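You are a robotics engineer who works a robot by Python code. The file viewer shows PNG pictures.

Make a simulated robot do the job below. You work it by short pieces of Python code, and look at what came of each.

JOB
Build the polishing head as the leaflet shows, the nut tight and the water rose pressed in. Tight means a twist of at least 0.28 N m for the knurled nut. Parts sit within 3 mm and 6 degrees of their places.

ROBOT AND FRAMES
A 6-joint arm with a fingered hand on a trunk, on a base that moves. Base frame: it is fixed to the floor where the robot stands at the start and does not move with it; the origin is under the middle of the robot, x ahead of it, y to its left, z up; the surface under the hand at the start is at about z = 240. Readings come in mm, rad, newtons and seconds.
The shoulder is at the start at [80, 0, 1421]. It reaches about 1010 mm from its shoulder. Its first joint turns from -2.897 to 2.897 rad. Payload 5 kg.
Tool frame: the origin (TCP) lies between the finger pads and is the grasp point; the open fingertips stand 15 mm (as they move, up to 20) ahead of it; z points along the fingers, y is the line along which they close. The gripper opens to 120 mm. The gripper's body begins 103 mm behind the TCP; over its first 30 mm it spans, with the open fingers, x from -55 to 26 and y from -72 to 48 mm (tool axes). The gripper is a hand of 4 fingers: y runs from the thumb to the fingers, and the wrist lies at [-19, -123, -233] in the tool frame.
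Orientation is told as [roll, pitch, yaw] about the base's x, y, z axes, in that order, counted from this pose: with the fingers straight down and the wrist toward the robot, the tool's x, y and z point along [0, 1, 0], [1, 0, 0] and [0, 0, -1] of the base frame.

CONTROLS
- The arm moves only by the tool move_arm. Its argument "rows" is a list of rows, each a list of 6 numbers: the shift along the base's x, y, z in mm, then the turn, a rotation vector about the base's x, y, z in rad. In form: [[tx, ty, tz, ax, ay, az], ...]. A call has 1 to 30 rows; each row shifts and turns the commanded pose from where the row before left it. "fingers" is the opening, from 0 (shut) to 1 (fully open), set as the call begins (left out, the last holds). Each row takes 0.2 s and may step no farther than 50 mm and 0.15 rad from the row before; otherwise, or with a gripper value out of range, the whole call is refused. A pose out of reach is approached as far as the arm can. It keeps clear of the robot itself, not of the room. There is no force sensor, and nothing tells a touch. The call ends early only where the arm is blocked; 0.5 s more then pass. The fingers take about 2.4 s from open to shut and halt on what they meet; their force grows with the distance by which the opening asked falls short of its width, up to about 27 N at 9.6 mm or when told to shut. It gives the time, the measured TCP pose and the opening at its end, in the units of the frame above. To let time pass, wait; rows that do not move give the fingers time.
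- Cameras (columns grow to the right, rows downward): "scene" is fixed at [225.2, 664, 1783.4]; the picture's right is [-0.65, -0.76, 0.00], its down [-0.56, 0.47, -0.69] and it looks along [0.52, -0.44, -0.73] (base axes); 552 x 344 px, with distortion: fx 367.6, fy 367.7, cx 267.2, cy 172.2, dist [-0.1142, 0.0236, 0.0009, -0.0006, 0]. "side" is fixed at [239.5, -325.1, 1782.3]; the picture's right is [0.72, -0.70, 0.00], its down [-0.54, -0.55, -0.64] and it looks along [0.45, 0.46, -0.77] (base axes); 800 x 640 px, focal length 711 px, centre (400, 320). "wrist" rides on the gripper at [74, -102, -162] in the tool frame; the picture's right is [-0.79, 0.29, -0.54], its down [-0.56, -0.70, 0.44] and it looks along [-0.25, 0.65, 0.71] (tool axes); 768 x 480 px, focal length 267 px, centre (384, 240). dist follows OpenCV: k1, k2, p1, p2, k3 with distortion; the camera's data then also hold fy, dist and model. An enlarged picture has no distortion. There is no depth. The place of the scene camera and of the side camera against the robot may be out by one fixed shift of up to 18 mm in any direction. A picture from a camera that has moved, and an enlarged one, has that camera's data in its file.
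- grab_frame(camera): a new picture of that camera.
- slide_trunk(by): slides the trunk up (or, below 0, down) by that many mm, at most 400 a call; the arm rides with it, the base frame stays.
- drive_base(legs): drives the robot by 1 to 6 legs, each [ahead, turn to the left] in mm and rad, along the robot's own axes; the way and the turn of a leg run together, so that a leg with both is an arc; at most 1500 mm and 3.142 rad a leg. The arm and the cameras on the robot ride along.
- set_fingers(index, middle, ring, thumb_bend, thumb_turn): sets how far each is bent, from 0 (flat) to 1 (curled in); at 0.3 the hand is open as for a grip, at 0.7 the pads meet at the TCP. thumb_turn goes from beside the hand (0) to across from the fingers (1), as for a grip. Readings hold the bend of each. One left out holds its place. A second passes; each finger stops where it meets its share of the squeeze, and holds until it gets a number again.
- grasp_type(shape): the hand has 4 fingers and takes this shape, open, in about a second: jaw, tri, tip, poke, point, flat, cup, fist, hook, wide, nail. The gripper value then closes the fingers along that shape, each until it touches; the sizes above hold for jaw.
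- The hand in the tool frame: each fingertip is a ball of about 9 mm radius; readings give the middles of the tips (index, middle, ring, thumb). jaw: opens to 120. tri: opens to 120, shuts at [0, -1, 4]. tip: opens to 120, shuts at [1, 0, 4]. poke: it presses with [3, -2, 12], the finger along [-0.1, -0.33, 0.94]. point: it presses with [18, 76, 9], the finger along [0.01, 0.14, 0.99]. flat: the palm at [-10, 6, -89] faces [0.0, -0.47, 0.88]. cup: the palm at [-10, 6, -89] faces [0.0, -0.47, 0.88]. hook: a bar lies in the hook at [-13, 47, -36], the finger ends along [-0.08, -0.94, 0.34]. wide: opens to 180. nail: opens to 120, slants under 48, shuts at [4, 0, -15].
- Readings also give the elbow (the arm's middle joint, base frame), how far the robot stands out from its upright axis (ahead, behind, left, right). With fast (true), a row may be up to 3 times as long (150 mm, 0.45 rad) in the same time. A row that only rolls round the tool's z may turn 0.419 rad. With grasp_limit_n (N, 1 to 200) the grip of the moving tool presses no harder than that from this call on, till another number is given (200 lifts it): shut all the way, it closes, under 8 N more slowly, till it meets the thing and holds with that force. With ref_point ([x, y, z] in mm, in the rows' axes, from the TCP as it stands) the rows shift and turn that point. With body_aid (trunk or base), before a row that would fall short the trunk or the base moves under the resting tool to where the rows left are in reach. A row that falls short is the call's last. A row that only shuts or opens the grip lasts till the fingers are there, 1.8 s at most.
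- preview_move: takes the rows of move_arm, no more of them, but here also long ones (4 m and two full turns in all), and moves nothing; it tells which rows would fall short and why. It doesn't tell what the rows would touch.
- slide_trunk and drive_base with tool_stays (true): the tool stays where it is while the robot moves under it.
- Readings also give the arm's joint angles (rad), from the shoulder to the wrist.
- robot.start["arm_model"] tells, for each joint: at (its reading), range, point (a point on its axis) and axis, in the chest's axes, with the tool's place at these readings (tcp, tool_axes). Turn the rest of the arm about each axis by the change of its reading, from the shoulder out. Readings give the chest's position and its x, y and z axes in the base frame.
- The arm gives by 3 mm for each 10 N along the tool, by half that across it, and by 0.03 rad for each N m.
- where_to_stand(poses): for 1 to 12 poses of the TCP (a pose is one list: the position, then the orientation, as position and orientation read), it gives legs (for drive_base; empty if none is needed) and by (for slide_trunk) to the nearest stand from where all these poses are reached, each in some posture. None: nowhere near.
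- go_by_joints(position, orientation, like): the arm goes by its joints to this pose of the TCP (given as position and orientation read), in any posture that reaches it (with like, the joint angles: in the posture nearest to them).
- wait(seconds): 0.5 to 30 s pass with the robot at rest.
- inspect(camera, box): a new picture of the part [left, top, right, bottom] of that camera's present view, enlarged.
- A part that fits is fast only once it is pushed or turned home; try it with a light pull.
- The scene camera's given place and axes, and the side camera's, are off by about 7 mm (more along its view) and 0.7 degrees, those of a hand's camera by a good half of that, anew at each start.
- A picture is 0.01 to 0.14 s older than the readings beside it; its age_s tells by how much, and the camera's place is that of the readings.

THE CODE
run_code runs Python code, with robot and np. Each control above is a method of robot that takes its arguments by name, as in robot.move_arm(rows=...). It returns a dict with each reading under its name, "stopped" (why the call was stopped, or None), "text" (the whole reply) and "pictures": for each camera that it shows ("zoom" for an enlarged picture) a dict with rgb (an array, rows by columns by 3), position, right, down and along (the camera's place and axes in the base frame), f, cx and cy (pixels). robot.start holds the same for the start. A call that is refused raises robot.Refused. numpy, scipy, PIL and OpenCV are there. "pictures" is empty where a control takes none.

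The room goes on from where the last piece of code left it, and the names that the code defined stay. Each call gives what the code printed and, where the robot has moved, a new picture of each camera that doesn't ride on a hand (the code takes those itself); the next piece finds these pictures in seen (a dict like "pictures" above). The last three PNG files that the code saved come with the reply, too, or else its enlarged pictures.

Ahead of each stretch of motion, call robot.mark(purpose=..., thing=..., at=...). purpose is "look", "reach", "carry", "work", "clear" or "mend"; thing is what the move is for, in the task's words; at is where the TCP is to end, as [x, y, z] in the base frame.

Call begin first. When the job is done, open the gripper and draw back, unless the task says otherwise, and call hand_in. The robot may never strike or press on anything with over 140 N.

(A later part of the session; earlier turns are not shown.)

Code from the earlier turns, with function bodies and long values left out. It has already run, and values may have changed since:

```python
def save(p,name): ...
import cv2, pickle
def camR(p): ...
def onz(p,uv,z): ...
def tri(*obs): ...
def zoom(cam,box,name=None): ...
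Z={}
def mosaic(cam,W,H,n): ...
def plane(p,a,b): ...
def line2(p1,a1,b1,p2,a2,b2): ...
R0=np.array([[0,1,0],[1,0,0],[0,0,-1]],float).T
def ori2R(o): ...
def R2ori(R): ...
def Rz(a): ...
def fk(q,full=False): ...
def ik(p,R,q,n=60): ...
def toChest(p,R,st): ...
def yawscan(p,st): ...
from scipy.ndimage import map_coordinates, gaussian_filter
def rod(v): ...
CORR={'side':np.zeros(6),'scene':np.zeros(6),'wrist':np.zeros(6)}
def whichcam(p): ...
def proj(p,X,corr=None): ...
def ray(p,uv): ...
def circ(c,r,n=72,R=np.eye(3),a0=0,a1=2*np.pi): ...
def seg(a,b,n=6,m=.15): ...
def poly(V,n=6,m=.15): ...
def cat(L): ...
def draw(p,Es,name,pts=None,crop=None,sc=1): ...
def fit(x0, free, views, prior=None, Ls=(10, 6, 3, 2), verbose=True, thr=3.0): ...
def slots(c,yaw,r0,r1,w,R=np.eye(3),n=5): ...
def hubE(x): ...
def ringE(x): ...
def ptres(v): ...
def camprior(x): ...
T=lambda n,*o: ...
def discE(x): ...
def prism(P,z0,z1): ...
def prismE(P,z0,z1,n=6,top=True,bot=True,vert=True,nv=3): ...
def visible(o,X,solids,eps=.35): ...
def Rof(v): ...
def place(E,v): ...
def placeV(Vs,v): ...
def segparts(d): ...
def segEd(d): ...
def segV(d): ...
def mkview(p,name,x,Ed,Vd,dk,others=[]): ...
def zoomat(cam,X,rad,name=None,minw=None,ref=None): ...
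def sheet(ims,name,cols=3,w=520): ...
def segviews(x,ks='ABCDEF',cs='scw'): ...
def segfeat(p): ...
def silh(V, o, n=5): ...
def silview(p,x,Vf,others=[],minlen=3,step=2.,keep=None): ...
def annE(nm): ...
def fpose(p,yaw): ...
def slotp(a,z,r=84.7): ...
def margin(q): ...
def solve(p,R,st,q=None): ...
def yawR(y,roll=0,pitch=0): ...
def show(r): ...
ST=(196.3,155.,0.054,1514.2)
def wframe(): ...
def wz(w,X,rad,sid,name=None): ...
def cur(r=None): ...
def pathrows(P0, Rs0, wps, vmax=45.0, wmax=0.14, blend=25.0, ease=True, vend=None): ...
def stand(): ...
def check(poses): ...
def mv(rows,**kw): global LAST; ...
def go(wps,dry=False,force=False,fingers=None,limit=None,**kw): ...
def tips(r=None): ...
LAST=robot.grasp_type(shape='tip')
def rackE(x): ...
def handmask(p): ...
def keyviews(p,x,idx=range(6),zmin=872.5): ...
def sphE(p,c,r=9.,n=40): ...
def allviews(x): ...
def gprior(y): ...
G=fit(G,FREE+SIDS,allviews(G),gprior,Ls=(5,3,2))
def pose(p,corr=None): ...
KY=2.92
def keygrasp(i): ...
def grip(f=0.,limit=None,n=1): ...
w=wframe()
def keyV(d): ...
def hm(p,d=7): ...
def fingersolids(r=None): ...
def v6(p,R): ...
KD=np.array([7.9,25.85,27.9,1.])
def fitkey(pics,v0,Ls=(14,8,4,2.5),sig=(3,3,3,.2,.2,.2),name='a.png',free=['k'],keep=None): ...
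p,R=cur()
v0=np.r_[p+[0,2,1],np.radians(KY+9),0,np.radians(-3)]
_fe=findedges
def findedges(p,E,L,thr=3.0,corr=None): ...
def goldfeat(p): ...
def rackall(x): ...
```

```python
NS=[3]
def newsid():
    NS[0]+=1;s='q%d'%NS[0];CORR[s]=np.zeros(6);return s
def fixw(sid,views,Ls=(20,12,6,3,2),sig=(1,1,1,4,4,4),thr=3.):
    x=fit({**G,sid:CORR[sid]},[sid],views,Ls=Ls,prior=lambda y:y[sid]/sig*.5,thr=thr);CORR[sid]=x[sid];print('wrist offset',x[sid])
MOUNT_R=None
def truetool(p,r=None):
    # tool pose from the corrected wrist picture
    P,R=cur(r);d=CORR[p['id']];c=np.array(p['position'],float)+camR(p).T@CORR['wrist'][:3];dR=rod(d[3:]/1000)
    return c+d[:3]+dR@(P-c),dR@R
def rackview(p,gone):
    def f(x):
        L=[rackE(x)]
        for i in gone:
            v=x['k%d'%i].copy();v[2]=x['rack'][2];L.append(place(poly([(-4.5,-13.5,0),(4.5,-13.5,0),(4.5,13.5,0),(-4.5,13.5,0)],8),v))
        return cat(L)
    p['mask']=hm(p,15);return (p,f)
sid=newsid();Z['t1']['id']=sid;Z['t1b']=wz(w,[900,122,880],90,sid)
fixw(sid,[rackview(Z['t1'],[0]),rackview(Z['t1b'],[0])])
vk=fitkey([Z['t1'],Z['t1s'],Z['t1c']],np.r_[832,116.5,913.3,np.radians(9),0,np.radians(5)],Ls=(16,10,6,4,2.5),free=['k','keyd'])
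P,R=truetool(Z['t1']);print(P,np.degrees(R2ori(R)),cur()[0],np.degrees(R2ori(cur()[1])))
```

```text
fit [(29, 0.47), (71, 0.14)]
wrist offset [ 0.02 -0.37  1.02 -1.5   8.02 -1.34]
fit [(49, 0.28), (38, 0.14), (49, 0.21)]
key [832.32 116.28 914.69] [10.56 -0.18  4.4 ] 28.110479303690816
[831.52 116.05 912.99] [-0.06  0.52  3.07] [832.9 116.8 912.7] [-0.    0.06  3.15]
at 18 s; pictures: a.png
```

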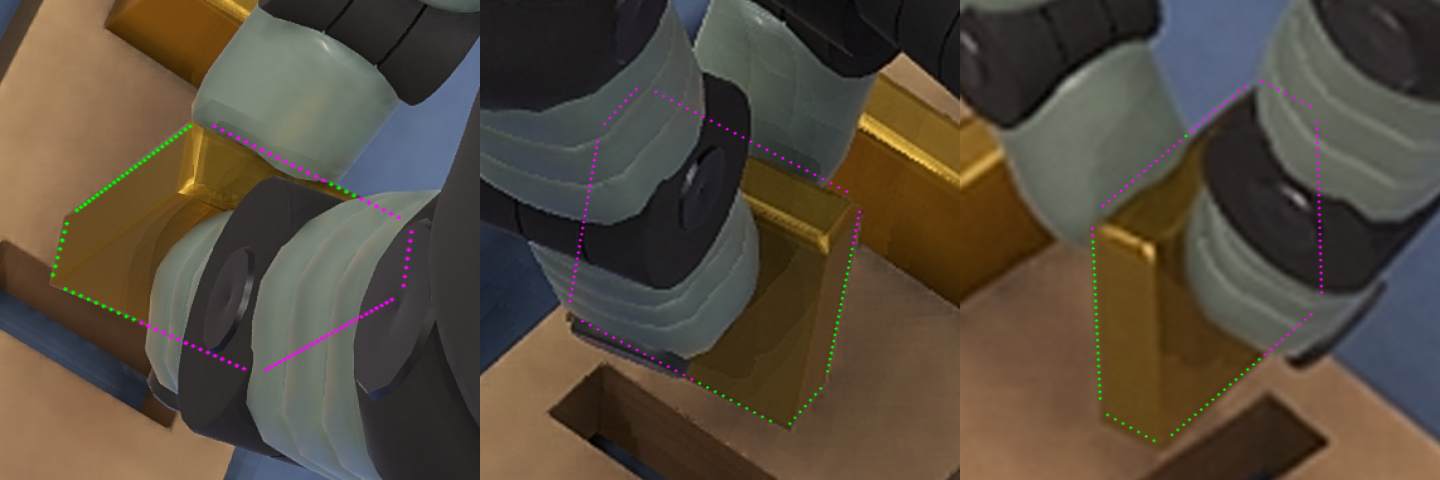

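```python
KD[2]=28.
TRUE=(P,R)
def inhand(v,PR): P,R=PR;return R.T@(v[:3]-P),R.T@Rof(v)
def toolfor(pos,Ro,ih): R=Ro@ih[1].T;return np.array(pos)-R@ih[0],R
IH=inhand(vk,TRUE);print(IH[0],np.degrees(cv2.Rodrigues(IH[1]@np.linalg.inv(R0.T))[0].ravel()))
H=G['hub'];HY=np.degrees(H[3]);SR=(G['hubd'][1]+G['hubd'][2])/2
def slotp(k,z,r=None): a=np.radians(HY+60*k);r=SR if r is None else r;return np.array([H[0]+r*np.cos(a),H[1]+r*np.sin(a),z])
for k in range(6):
    for ky in [a for a in (HY+60*k+90+np.array([0,-180,-360,-540])) if -100<a<140]:
        print(k,round(ky),[[round(solve(*toolfor(slotp(k,z),Rz(np.radians(ky)),IH),(*ST[:3],tz))[1],2) for z in (898,940)] for tz in (1514,1555)])
p=Z['s_post'];draw(p,[slots(H[:3]-[0,0,d],H[3],*G['hubd'][1:4],n=10) for d in (10,12)],'a.png',crop=(420,100,760,340),sc=3);
```

```text
[ 0.19  0.79 -1.71] [ 3.87  0.37 -7.49]
0 123 [[np.float64(0.46), np.float64(0.35)], [np.float64(0.37), np.float64(0.46)]]
0 -57 [[np.float64(0.28), np.float64(0.16)], [np.float64(0.32), np.float64(0.27)]]
1 3 [[np.float64(0.69), np.float64(0.59)], [np.float64(0.78), np.float64(0.68)]]
2 63 [[np.float64(0.46), np.float64(0.34)], [np.float64(0.58), np.float64(0.45)]]
3 123 [[np.float64(0.22), np.float64(0.13)], [np.float64(0.32), np.float64(0.22)]]
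3 -57 [[np.float64(0.02), -1], [np.float64(0.11), np.float64(0.02)]]
4 3 [[np.float64(0.45), np.float64(0.34)], [np.float64(0.57), np.float64(0.45)]]
5 63 [[np.float64(0.74), np.float64(0.63)], [np.float64(0.87), np.float64(0.74)]]
at 18 s; pictures: a.png
```

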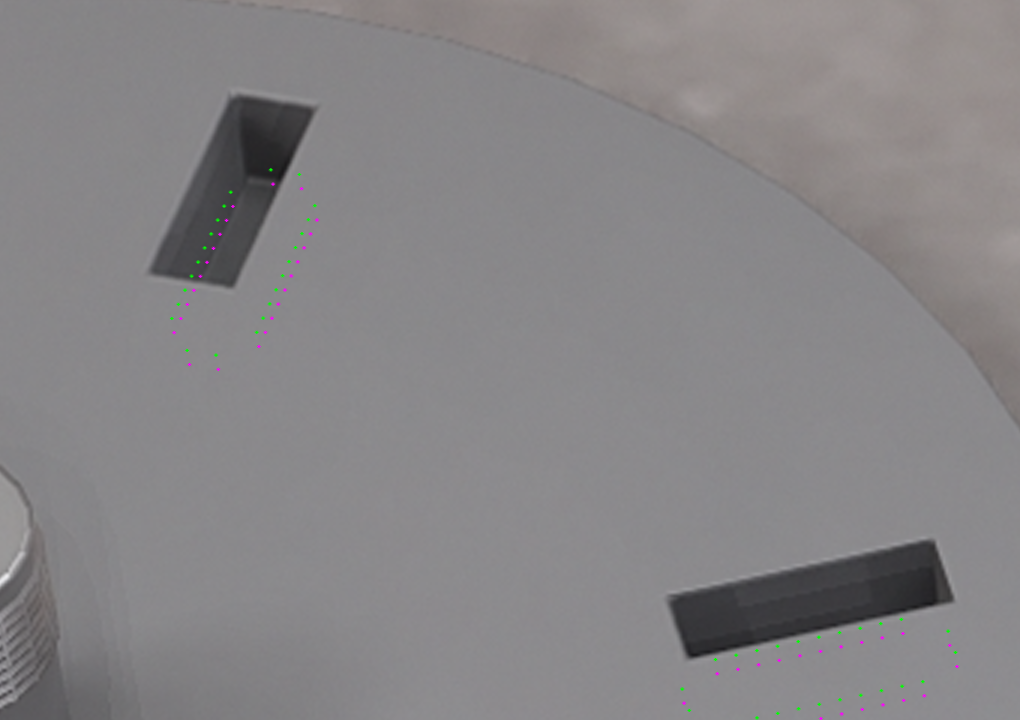

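```python
def go(wps,dry=False,force=False,fingers=None,limit=None,**kw):
    global TRUE
    rows,poses=pathrows(*TRUE,wps,**kw);m,ez,q=check(poses)
    if dry or m<.01:
        print('rows',len(rows),'margin %.2f elbow z %.0f'%(m,ez),q)
        if len(rows)<=30: print(robot.preview_move(rows=rows)['text'])
        if dry: return
        if not force: raise RuntimeError('out of reach in my model')
    a={}
    if fingers is not None: a['fingers']=float(fingers)
    if limit is not None: a['grasp_limit_n']=limit
    mv(rows,**a);p,R=cur();TRUE=(np.array(wps[-1][0],float),wps[-1][1])
    print('n',len(rows),'t',LAST['time'],'at',p,'read-aim',p-TRUE[0],cv2.Rodrigues(R@TRUE[1].T)[0].ravel()*1000,'gap',LAST['finger_gap'])
    if LAST['stopped']: TRUE=(p,R);raise RuntimeError('stopped')
def hm2(p,d=11):
    a=gaussian_filter(p['rgb'].astype(np.float32),(1,1,0));r_,g,b=a[...,0],a[...,1],a[...,2]
    m=((g>r_+4)&(g>b+2))|(((g-b)/(g+b+8))>.2)
    m=cv2.morphologyEx(m.astype(np.uint8),cv2.MORPH_OPEN,np.ones((3,3),np.uint8))
    return cv2.dilate(m,np.ones((d,d),np.uint8))==0
FILLED=[]
def hubE2(x):
    c=x['hub'][:3];E=slots(c,x['hub'][3],*x['hubd'][1:4],n=8);k=np.arange(len(E[0]))//20;ok=~np.isin(k,FILLED)
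    return cat([circ(c,x['hubd'][0],180),(E[0][ok],E[1][ok])])
# the hand as the wrist camera sees it (fixed part), in whole-picture pixels
HANDPOLY=np.array([(768,235),(640,190),(560,180),(490,150),(450,155),(425,185),(395,230),(362,268),(362,300),(345,310),(345,340),(385,350),(415,365),(470,335),(510,312),(545,380),(610,445),(665,480),(768,480)],float)
def handpoly(p,polyg=None):
    P=((HANDPOLY if polyg is None else polyg)-[384,240])/267.2*p['f']+[p['cx'],p['cy']];m=np.zeros(p['rgb'].shape[:2],np.uint8);cv2.fillPoly(m,[P.astype(np.int32)],1);return m==0
def fixhub(near,rad=25,name='b.png',Ef=None):
    global TRUE
    w=wframe();sid=newsid();a=wz(w,near,rad,sid);b=wz(w,H[:3],125,sid);c=wz(w,(np.array(near)+H[:3])/2,70,sid);Ef=Ef or hubE2
    for p in (a,b,c): p['mask']=hm2(p)&handpoly(p)
    fixw(sid,[(b,Ef),(c,Ef)],Ls=(8,4));fixw(sid,[(a,Ef),(b,Ef),(c,Ef)],Ls=(4,3,2))
    old=TRUE;TRUE=truetool(a);print('true-aim',TRUE[0]-old[0],cv2.Rodrigues(TRUE[1]@old[1].T)[0].ravel()*1000)
    if name: sheet([draw(p,[Ef(G)],None) for p in (a,b)],name,cols=2,w=700)
    return a
def keybot(v): return v[:3]+Rof(v)@[0,0,-KD[2]]
def keyerr(v,k,ky):
    a=np.radians(ky);d=Rz(-a)@(keybot(v)-slotp(k,H[2]));print('key bottom in slot axes (across, along, up)',d,'yaw err %.2f'%((np.degrees(v[3])-ky+180)%360-180),'tilt',np.degrees(v[4:]));return d
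def lookkey(k,ky,cams=('side','scene'),name='a.png'):
    global IH,vk
    a=fixhub(TRUE[0]+[0,0,-14]);P,R=TRUE
    v0=v6(P+R@IH[0],R@IH[1]);pics=[a]+[zoomat(c,v0[:3]-[0,0,14],20) for c in cams]
    vk=fitkey(pics,v0,Ls=(12,6,4,2.5),sig=(1,1,1,.04,.04,.04),name=name);IH=inhand(vk,TRUE);print('tips',LAST['fingertips'][0],LAST['fingertips'][3]);return keyerr(vk,k,ky)
def keypose(k,ky,h): return toolfor(slotp(k,H[2]+KD[2]+h),Rz(np.radians(ky)),IH)
k,ky=4,HY+60*4+90-360
robot.mark(purpose='carry',thing='key 1',at=list(keypose(k,ky,-12)[0]))
p,R=keypose(k,ky,5)
go([(TRUE[0]+[-20,30,22],TRUE[1]),(p+[10,-15,20],R),(p,R)])
lookkey(k,ky);
```

```text
n 9 t 20.4 at [685.9 348.6 910.1] read-aim [ 1.97 -2.92 -1.17] [-0.5  -7.28  1.33] gap 3.4
fit [(227, 0.2), (61, 0.28)]
wrist offset [-2.08 -0.97 -0.97 -3.26  5.56  0.71]
fit [(5, 0.67), (224, 0.21), (61, 0.3)]
wrist offset [-2.19 -1.09 -1.05 -2.64  5.09  0.57]
true-aim [-0.97 -4.36 -2.54] [-3.14 -2.18  1.91]
fit [(32, 0.09), (28, 0.06), (45, 0.43)]
key [684.79 348.67 911.4 ] [ 1.64 -0.25  0.06] 28.0
tips [2.2, 11.0, 5.4] [-0.1, -10.1, 3.0]
key bottom in slot axes (across, along, up) [-0.01 -3.11  3.38] yaw err -1.30 tilt [-0.25  0.06]
at 20 s; pictures: scene, side, b.png, a.png
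```

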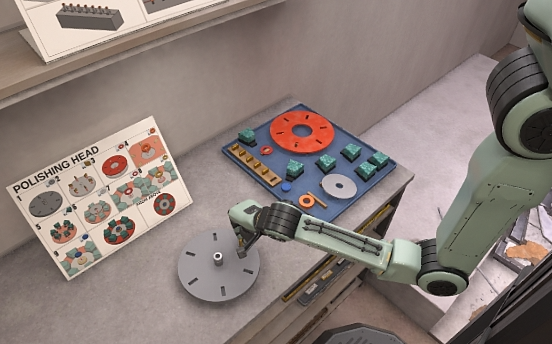

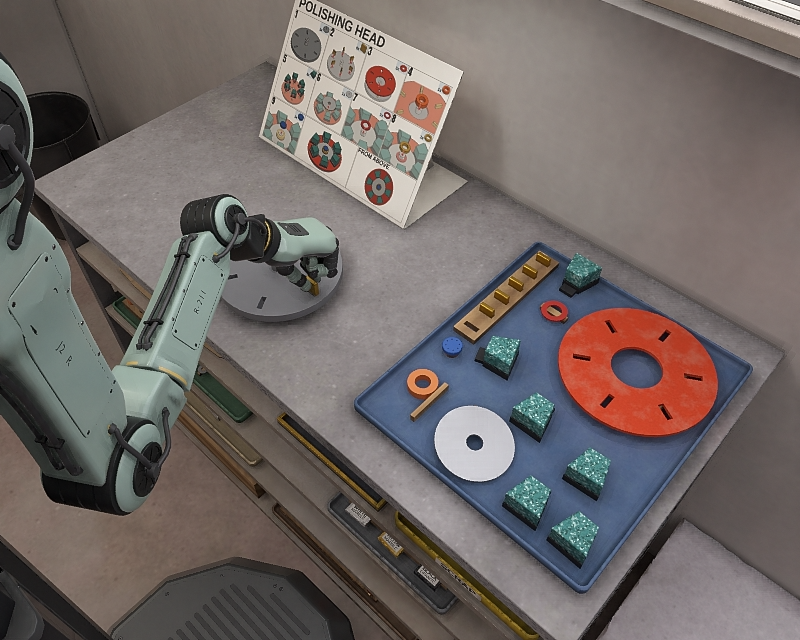

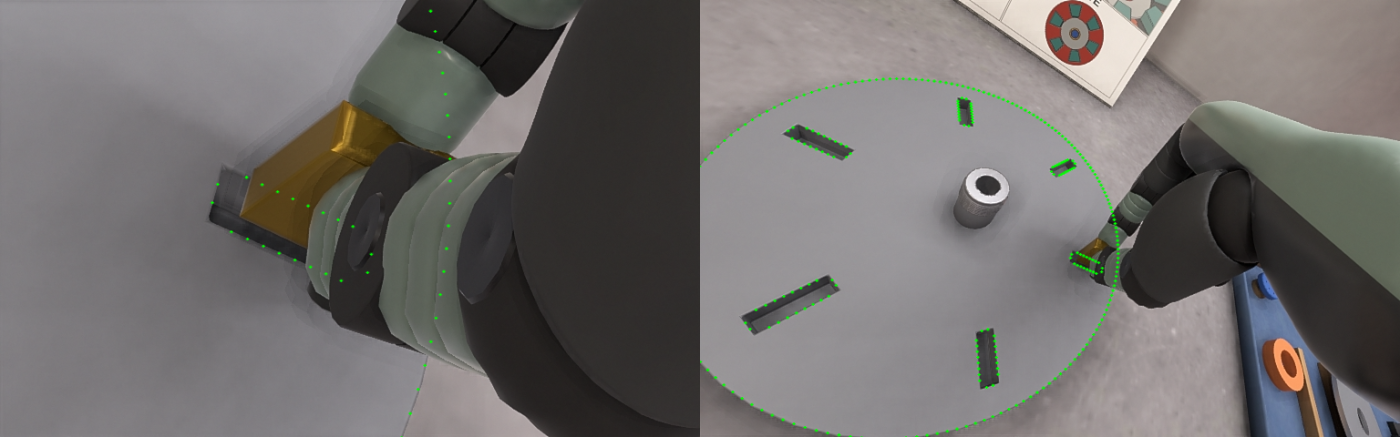

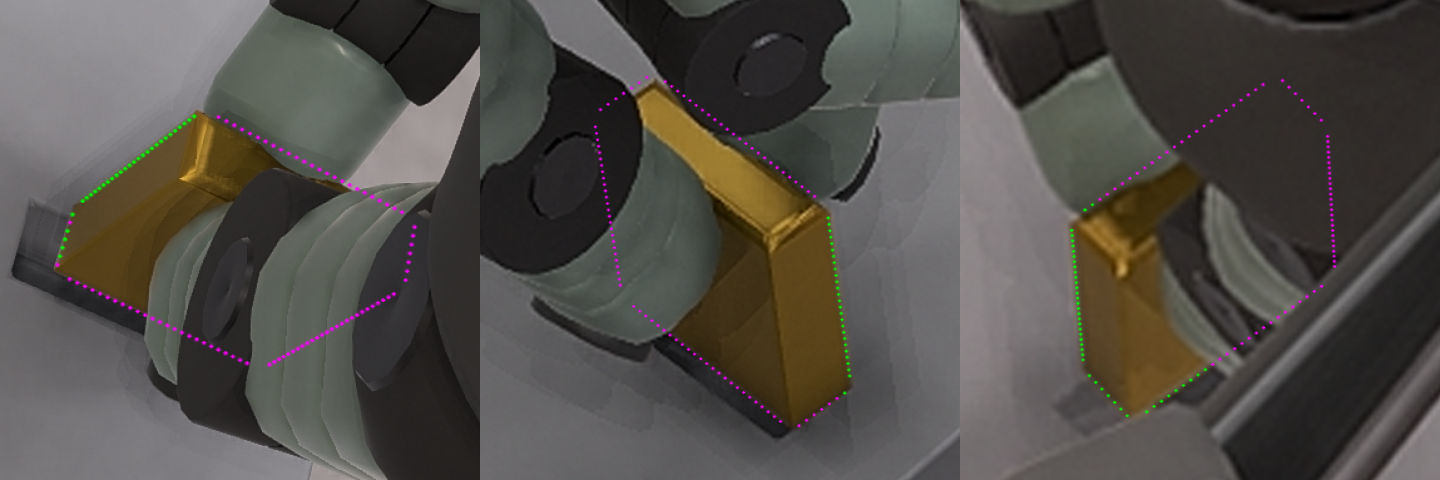

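```python
def hm(p,d=7):
    a=gaussian_filter(p['rgb'].astype(np.float32),(1,1,0));r_,g,b=a[...,0],a[...,1],a[...,2]
    m=cv2.morphologyEx(((g>r_+3)&(g>b+1)).astype(np.uint8),cv2.MORPH_OPEN,np.ones((5,5),np.uint8))
    return cv2.dilate(m,np.ones((d,d),np.uint8))==0
lookkey(k,ky,name=None)
go([keypose(k,ky,1.5)])
lookkey(k,ky);
```

```text
fit [(224, 0.21), (61, 0.28)]
wrist offset [-2.08 -0.94 -0.97 -3.38  5.59  0.63]
fit [(5, 0.56), (223, 0.22), (61, 0.29)]
wrist offset [-2.21 -1.1  -1.07 -2.57  5.    0.53]
true-aim [-0.01 -0.01 -0.01] [ 0.07 -0.09 -0.04]
fit [(45, 0.27), (64, 0.34), (46, 0.28)]
key [684.17 348.96 911.37] [ 1.62 -1.09 -1.89] 28.0
tips [2.2, 11.0, 5.4] [-0.1, -10.1, 3.0]
key bottom in slot axes (across, along, up) [ 0.32 -3.25  3.37] yaw err -1.32 tilt [-1.09 -1.89]
n 2 t 21.9 at [685.3 352.2 908.5] read-aim [1.96 2.33 1.62] [ 4.25 -4.49 -2.82] gap 3.4
fit [(228, 0.23), (54, 0.27)]
wrist offset [ 0.24 -0.7  -1.06 -1.45  6.06 -1.14]
fit [(1, 0.95), (227, 0.22), (54, 0.3)]
wrist offset [ 0.18 -0.73 -1.08 -1.26  5.85 -1.19]
true-aim [1.11 1.27 0.05] [ 2.97  1.36 -4.03]
fit [(45, 0.32), (56, 0.19), (23, 0.47)]
key [685.68 352.4  909.89] [2.68 0.83 1.15] 28.0
tips [2.2, 11.0, 5.4] [-0.1, -10.1, 3.0]
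key bottom in slot axes (across, along, up) [0.56 1.13 1.88] yaw err -0.27 tilt [0.83 1.15]
at 22 s; pictures: scene, side, b.png, a.png
```

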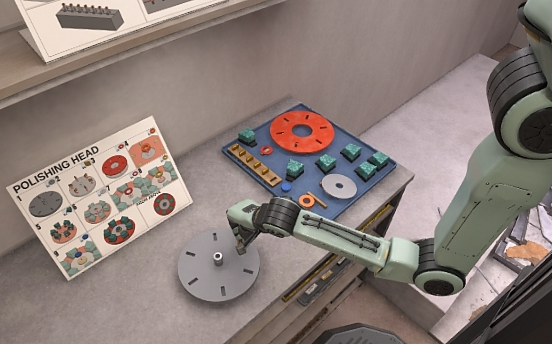

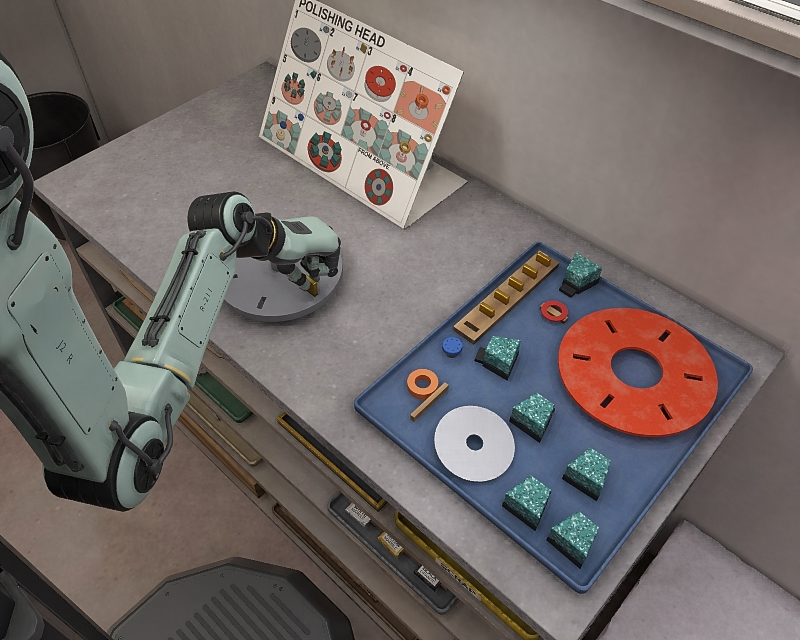

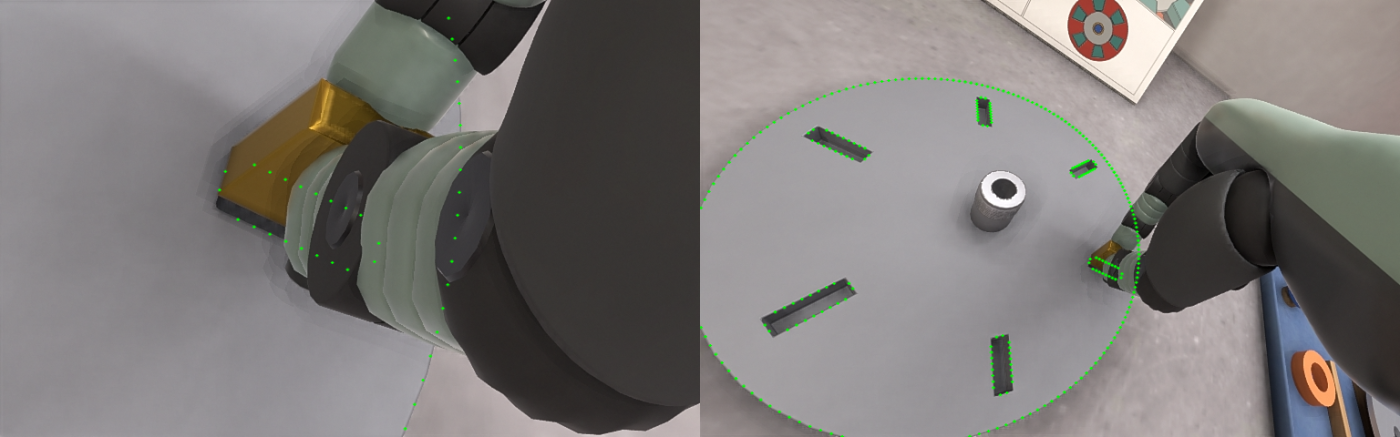

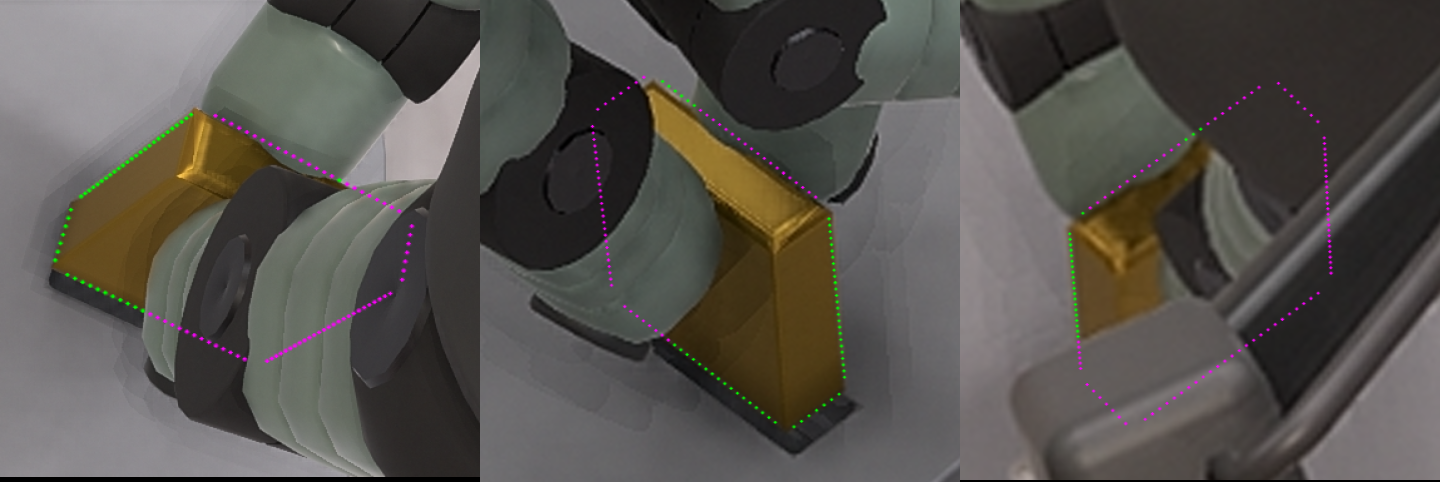

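```python
def shift(d,**kw): go([(TRUE[0]+np.array(d,float),TRUE[1])],**kw)
shift(slotp(k,H[2]+0.8)-keybot(vk))
lookkey(k,ky);print(LAST['joint angles'])
```

```text
n 1 t 22.3 at [684.7 351.4 907.8] read-aim [0.75 1.41 1.95] [ 1.15 -7.85  1.19] gap 3.4
fit [(225, 0.22), (52, 0.31)]
wrist offset [ 0.81  0.06 -0.81 -1.55  6.42  0.95]
fit [(1, 0.79), (223, 0.21), (52, 0.32)]
wrist offset [ 0.71 -0.   -0.86 -1.25  6.    0.87]
true-aim [0.56 1.3  0.58] [-0.1  -1.85  2.06]
fit [(45, 0.36), (57, 0.2), (24, 0.4)]
key [685.31 351.76 909.51] [2.41 0.84 1.35] 28.0
tips [2.2, 11.0, 5.4] [-0.1, -10.1, 3.0]
key bottom in slot axes (across, along, up) [0.07 0.52 1.5 ] yaw err -0.53 tilt [0.84 1.35]
[-0.517, -0.122, 0.0, 1.897, -0.396, -1.211, 0.665]
at 22 s; pictures: scene, side, b.png, a.png
```

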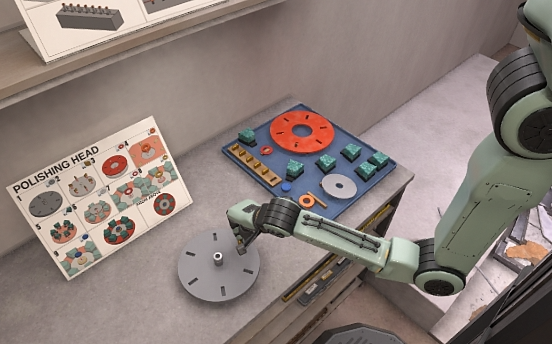

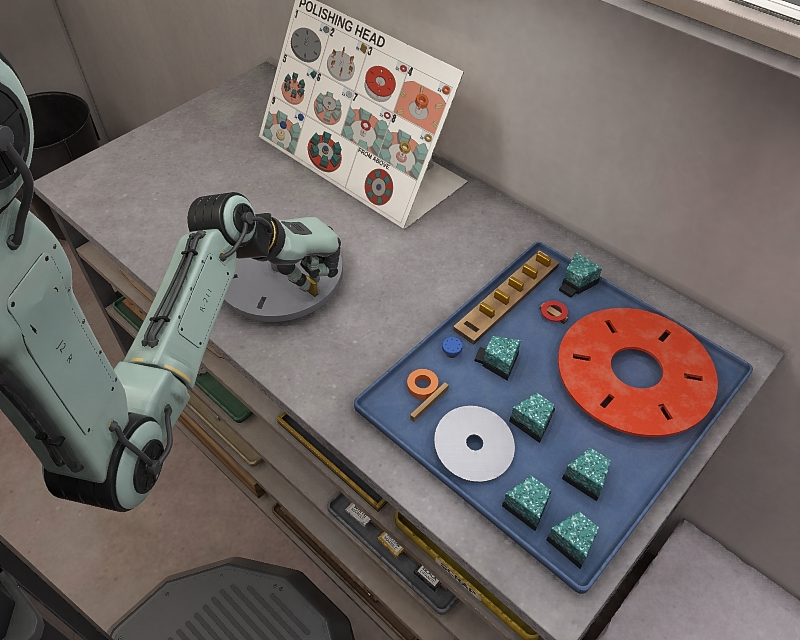

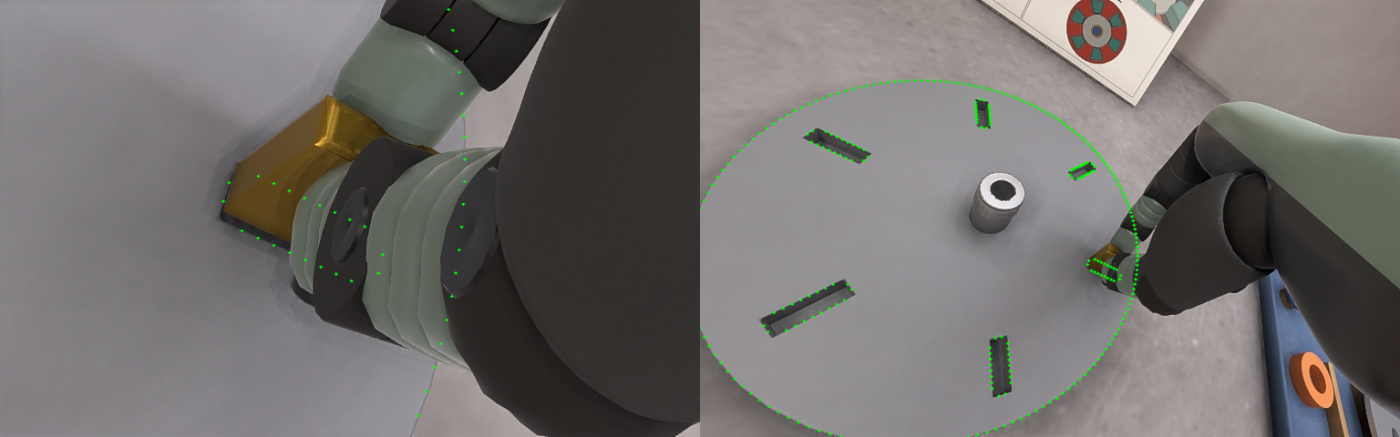

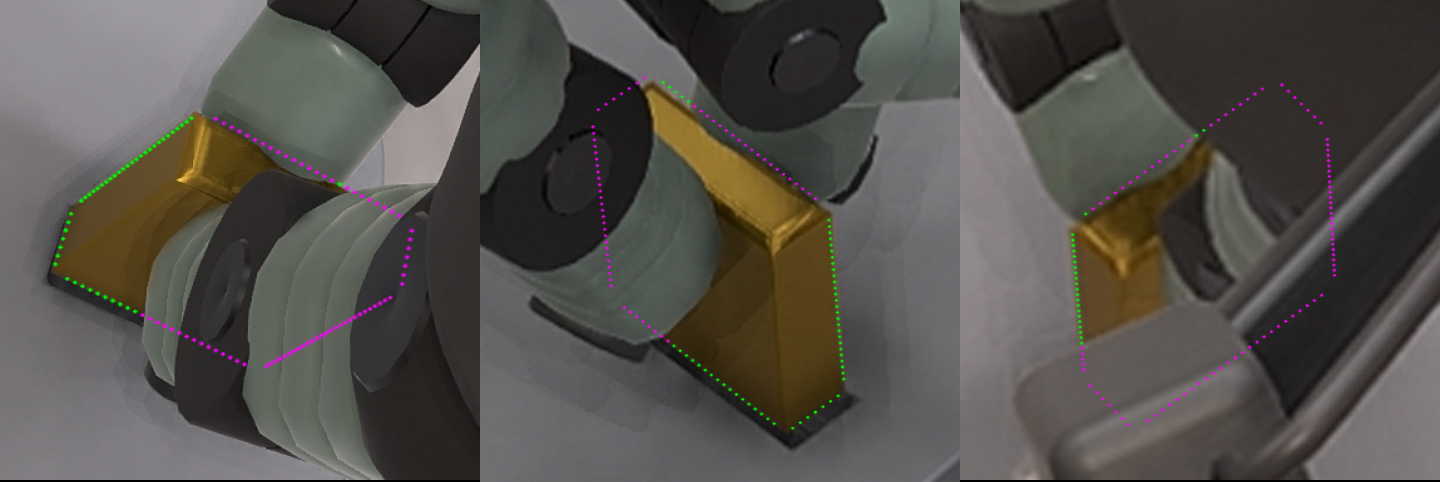

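```python
def rows_shift(d,n,settle=0): return [[*(np.array(d,float)/n),0,0,0]]*n+[[0]*6]*settle
def nudge(d,n=2,settle=0,**kw):
    global TRUE
    mv([[float(a) for a in r_] for r_ in rows_shift(d,n,settle)],**kw);TRUE=(TRUE[0]+d,TRUE[1]);print('t',LAST['time'],'read',LAST['position'],'aim',TRUE[0],LAST['fingertips'][0],LAST['fingertips'][3])
nudge([0,-.2,-5.],3)
def lookkey(k,ky,cams=('side','scene'),name='a.png',hubname=None):
    global IH,vk
    a=fixhub(TRUE[0]+[0,0,-14],name=hubname);P,R=TRUE
    v0=v6(P+R@IH[0],R@IH[1]);pics=[a]+[zoomat(c,v0[:3]-[0,0,14],20) for c in cams]
    vk=fitkey(pics,v0,Ls=(12,6,4,2.5),sig=(1,1,1,.03,.03,.03),name=name,keep=lambda P:P[:,2]>H[2]+.3);IH=inhand(vk,TRUE);return keyerr(vk,k,ky)
lookkey(k,ky);
```

```text
t 23.2 read [684.9, 351.5, 902.6] aim [684.51 351.08 901.42] [2.2, 11.0, 5.4] [-0.1, -10.1, 3.0]
fit [(227, 0.23), (53, 0.3)]
wrist offset [-0.88 -0.44 -0.17 -3.34  6.35 -1.56]
fit [(0, None), (227, 0.21), (53, 0.31)]
wrist offset [-0.85 -0.4  -0.13 -3.5   6.56 -1.64]
true-aim [-1.62 -0.71  0.64] [-4.25  0.67 -2.57]
fit [(24, 0.11), (33, 0.06), (27, 0.39)]
key [684.71 351.84 903.26] [ 2.74 -0.12  1.02] 28.0
key bottom in slot axes (across, along, up) [-0.39  0.14 -4.76] yaw err -0.20 tilt [-0.12  1.02]
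at 23 s; pictures: scene, side, a.png
```

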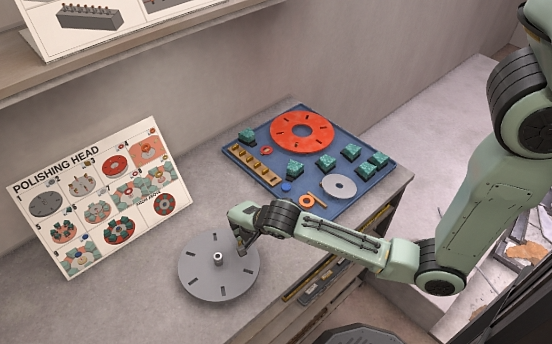

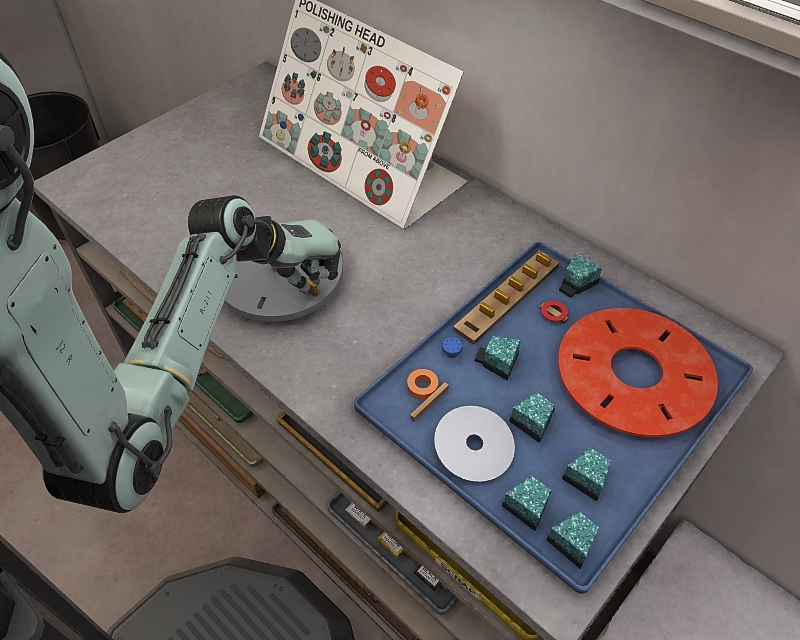

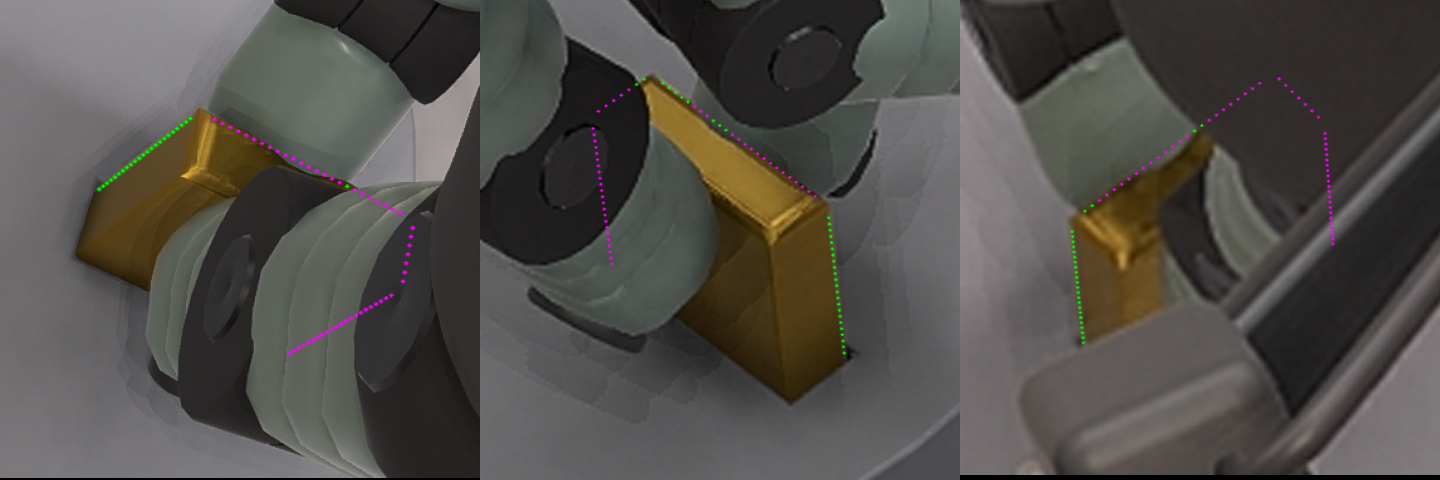

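```python
nudge([0,0,-7.0],2)
robot.mark(purpose='clear',thing='key 1',at=list(TRUE[0]+[0,0,35]))
grip(22/120)
FILLED.append(4)
robot.mark(purpose='reach',thing='key 2',at=list(keygrasp(1)[0]))
p,R=keygrasp(1)
go([(TRUE[0]+[0,0,42],TRUE[1]),(p+[0,0,48],R),(p+[0,0,19],R)],blend=22)
def fixrack(i,name='b.png'):
    global TRUE
    w=wframe();sid=newsid();a=wz(w,G['k%d'%i][:3],28,sid);b=wz(w,G['rack'][:3],110,sid);gone=list(range(i))
    vs=[rackview(a,gone),rackview(b,gone)]
    for p in (a,b): p['mask']=hm(p,15)&handpoly(p)
    for p in (a,b):
        q=goldfeat(p)
        for j in range(i,6 if p is b else i+1): vs.append(silview(q,G,lambda y,j=j:placeV(keyV(KD),y['k%d'%j]),keep=lambda P:P[:,2]>870))
    fixw(sid,[v for v in vs if v[0]['f']==b['f']],Ls=(10,5));fixw(sid,vs,Ls=(5,3,2))
    old=TRUE;TRUE=truetool(a);print('true-aim',TRUE[0]-old[0],cv2.Rodrigues(TRUE[1]@old[1].T)[0].ravel()*1000)
    if name: sheet([draw(p,[f(G) for q,f in vs if q['f']==p['f']],None) for p in (a,b)],name,cols=2,w=700)
fixrack(1)
def seated(k,cams=('side','scene'),name='a.png'):
    v0=np.r_[slotp(k,H[2]+16),np.radians(HY+60*k+90),0,0]
    return fitkey([zoomat(c,v0[:3]-[0,0,8],20) for c in cams],v0,Ls=(8,4,2.5),sig=(1,1,2,.03,.03,.03),name=name,keep=lambda P:P[:,2]>H[2]+.8)
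seated(4);
```

```text
t 24.1 read [685.2, 352.4, 896.6] aim [682.89 350.37 895.07] [2.2, 11.0, 5.4] [-0.1, -10.1, 3.0]
grip t 25.8 gap 21.3 [[0.7, 19.1, 5.0], [-10.5, -4.0, -56.2], [-33.2, -8.1, -64.8], [0.0, -20.0, 4.4]] [685.2, 352.6, 896.5]
n 11 t 28.5 at [874.9 119.7 903.7] read-aim [4.11 1.57 1.03] [ 9.3  -5.52  2.06] gap 21.3
fit [(71, 0.31), (12, 0.16), (8, 0.15), (13, 0.08), (16, 0.21), (28, 0.13)]
wrist offset [-1.93 -0.09 -2.13 -2.06 -4.25  3.23]
fit [(10, 0.17), (71, 0.26), (12, 0.18), (12, 0.25), (8, 0.05), (13, 0.1), (16, 0.17), (28, 0.17)]
wrist offset [-1.42  0.05 -1.66 -1.88 -1.82  2.38]
true-aim [ 3.14  1.56 -0.33] [ 7.42 -7.34  4.45]
fit [(61, 0.3), (61, 0.49)]
key [684.39 351.91 896.52] [361.63  -0.97   0.03] 28.0
at 28 s; pictures: scene, side, b.png, a.png
```

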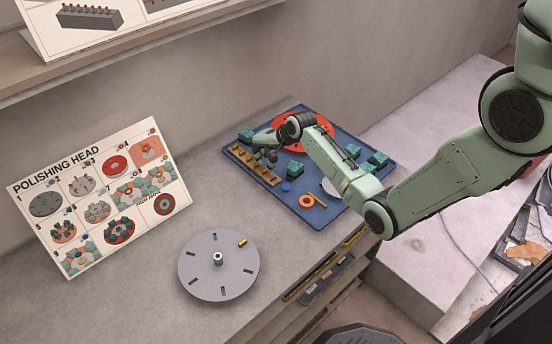

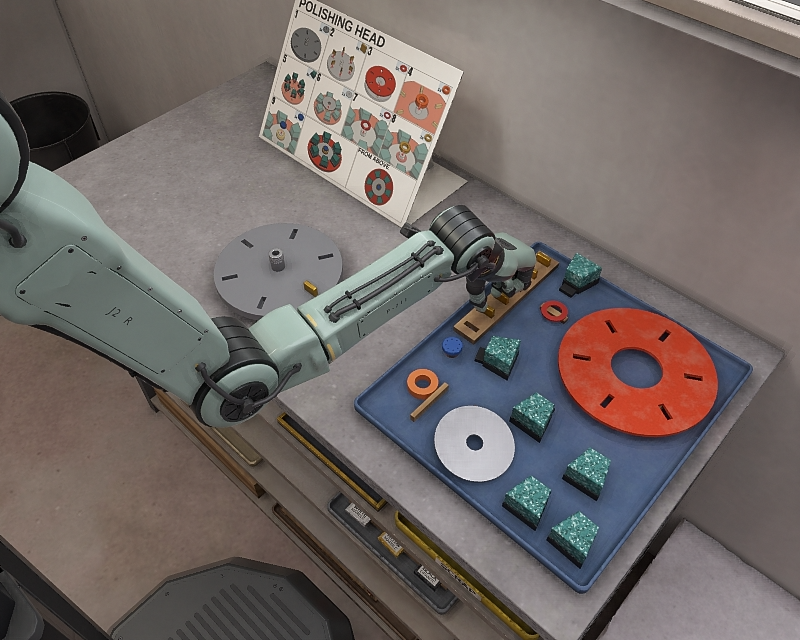

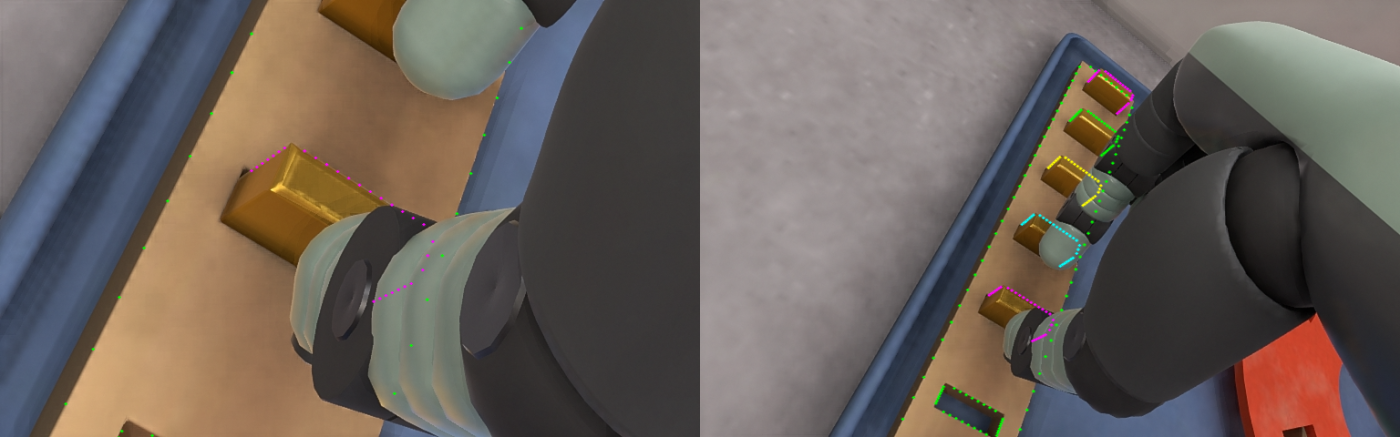

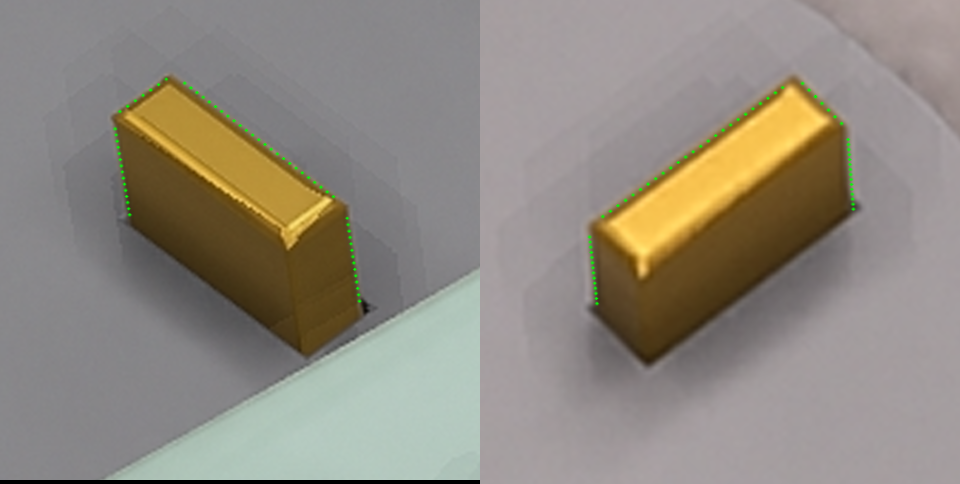

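```python
IH0=(np.array([.3,.7,-1.7]),IH[1].copy())
def pickkey(i):
    p,R=keygrasp(i);go([(p+[0,0,8],R),(p,R)],vmax=16,blend=4)
    grip(0,12)
def slerp(Ra,Rb,t): return rod(cv2.Rodrigues(Rb@Ra.T)[0].ravel()*t)@Ra
def carrykey(i,k,ky,zt=948,bias=(0.5,2.5,1.5)):
    global IH
    IH=IH0;p,R=keypose(k,ky,5.5);p=p+bias;P0,Ra=TRUE
    robot.mark(purpose='carry',thing='key %d'%(i+1),at=list(keypose(k,ky,-12)[0]))
    a=P0+[0,0,17];b=np.r_[P0[:2]*.93+p[:2]*.07,zt-12];c=np.r_[P0[:2]*.08+p[:2]*.92,zt]
    go([(a,Ra),(b,slerp(Ra,R,.08)),(c,slerp(Ra,R,.95)),(p,R)],blend=20)
pickkey(1)
k,ky=3,HY+60*3+90-180
carrykey(1,k,ky)
lookkey(k,ky,hubname='b.png');print(LAST['fingertips'])
```

```text
n 4 t 29.5 at [871.1 117.3 884.1] read-aim [ 0.31 -0.83  0.43] [-4.24  4.79 -1.95] gap 21.3
grip t 31.0 gap 0.8 [[1.8, 9.6, 6.5], [-10.8, -4.2, -61.8], [-33.4, -7.8, -70.6], [0.1, -11.6, 3.1]] [871.3, 117.1, 884.0]
n 18 t 35.0 at [608.5 392.  913.4] read-aim [-1.48 -0.38  0.12] [-6.4  -3.52  1.69] gap 0.9
fit [(134, 0.13), (90, 0.16)]
wrist offset [-0.86  0.94  0.39 -0.96  0.85  1.28]
fit [(22, 0.27), (135, 0.14), (90, 0.17)]
wrist offset [-0.55  0.77  0.39 -0.63  1.49  2.11]
true-aim [-2.52  0.32  0.41] [-7.02 -2.04  3.81]
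fit [(23, 0.07), (0, None), (30, 0.8)]
key [606.75 392.9  916.22] [123.62  -2.4   -0.4 ] 28.0
key bottom in slot axes (across, along, up) [2.29 0.91 8.22] yaw err 0.68 tilt [-2.4 -0.4]
[[2.4, 9.1, 5.5], [-11.8, -1.7, -69.5], [-33.7, -4.8, -76.9], [0.1, -11.6, 3.1]]
at 35 s; pictures: scene, side, b.png, a.png
```

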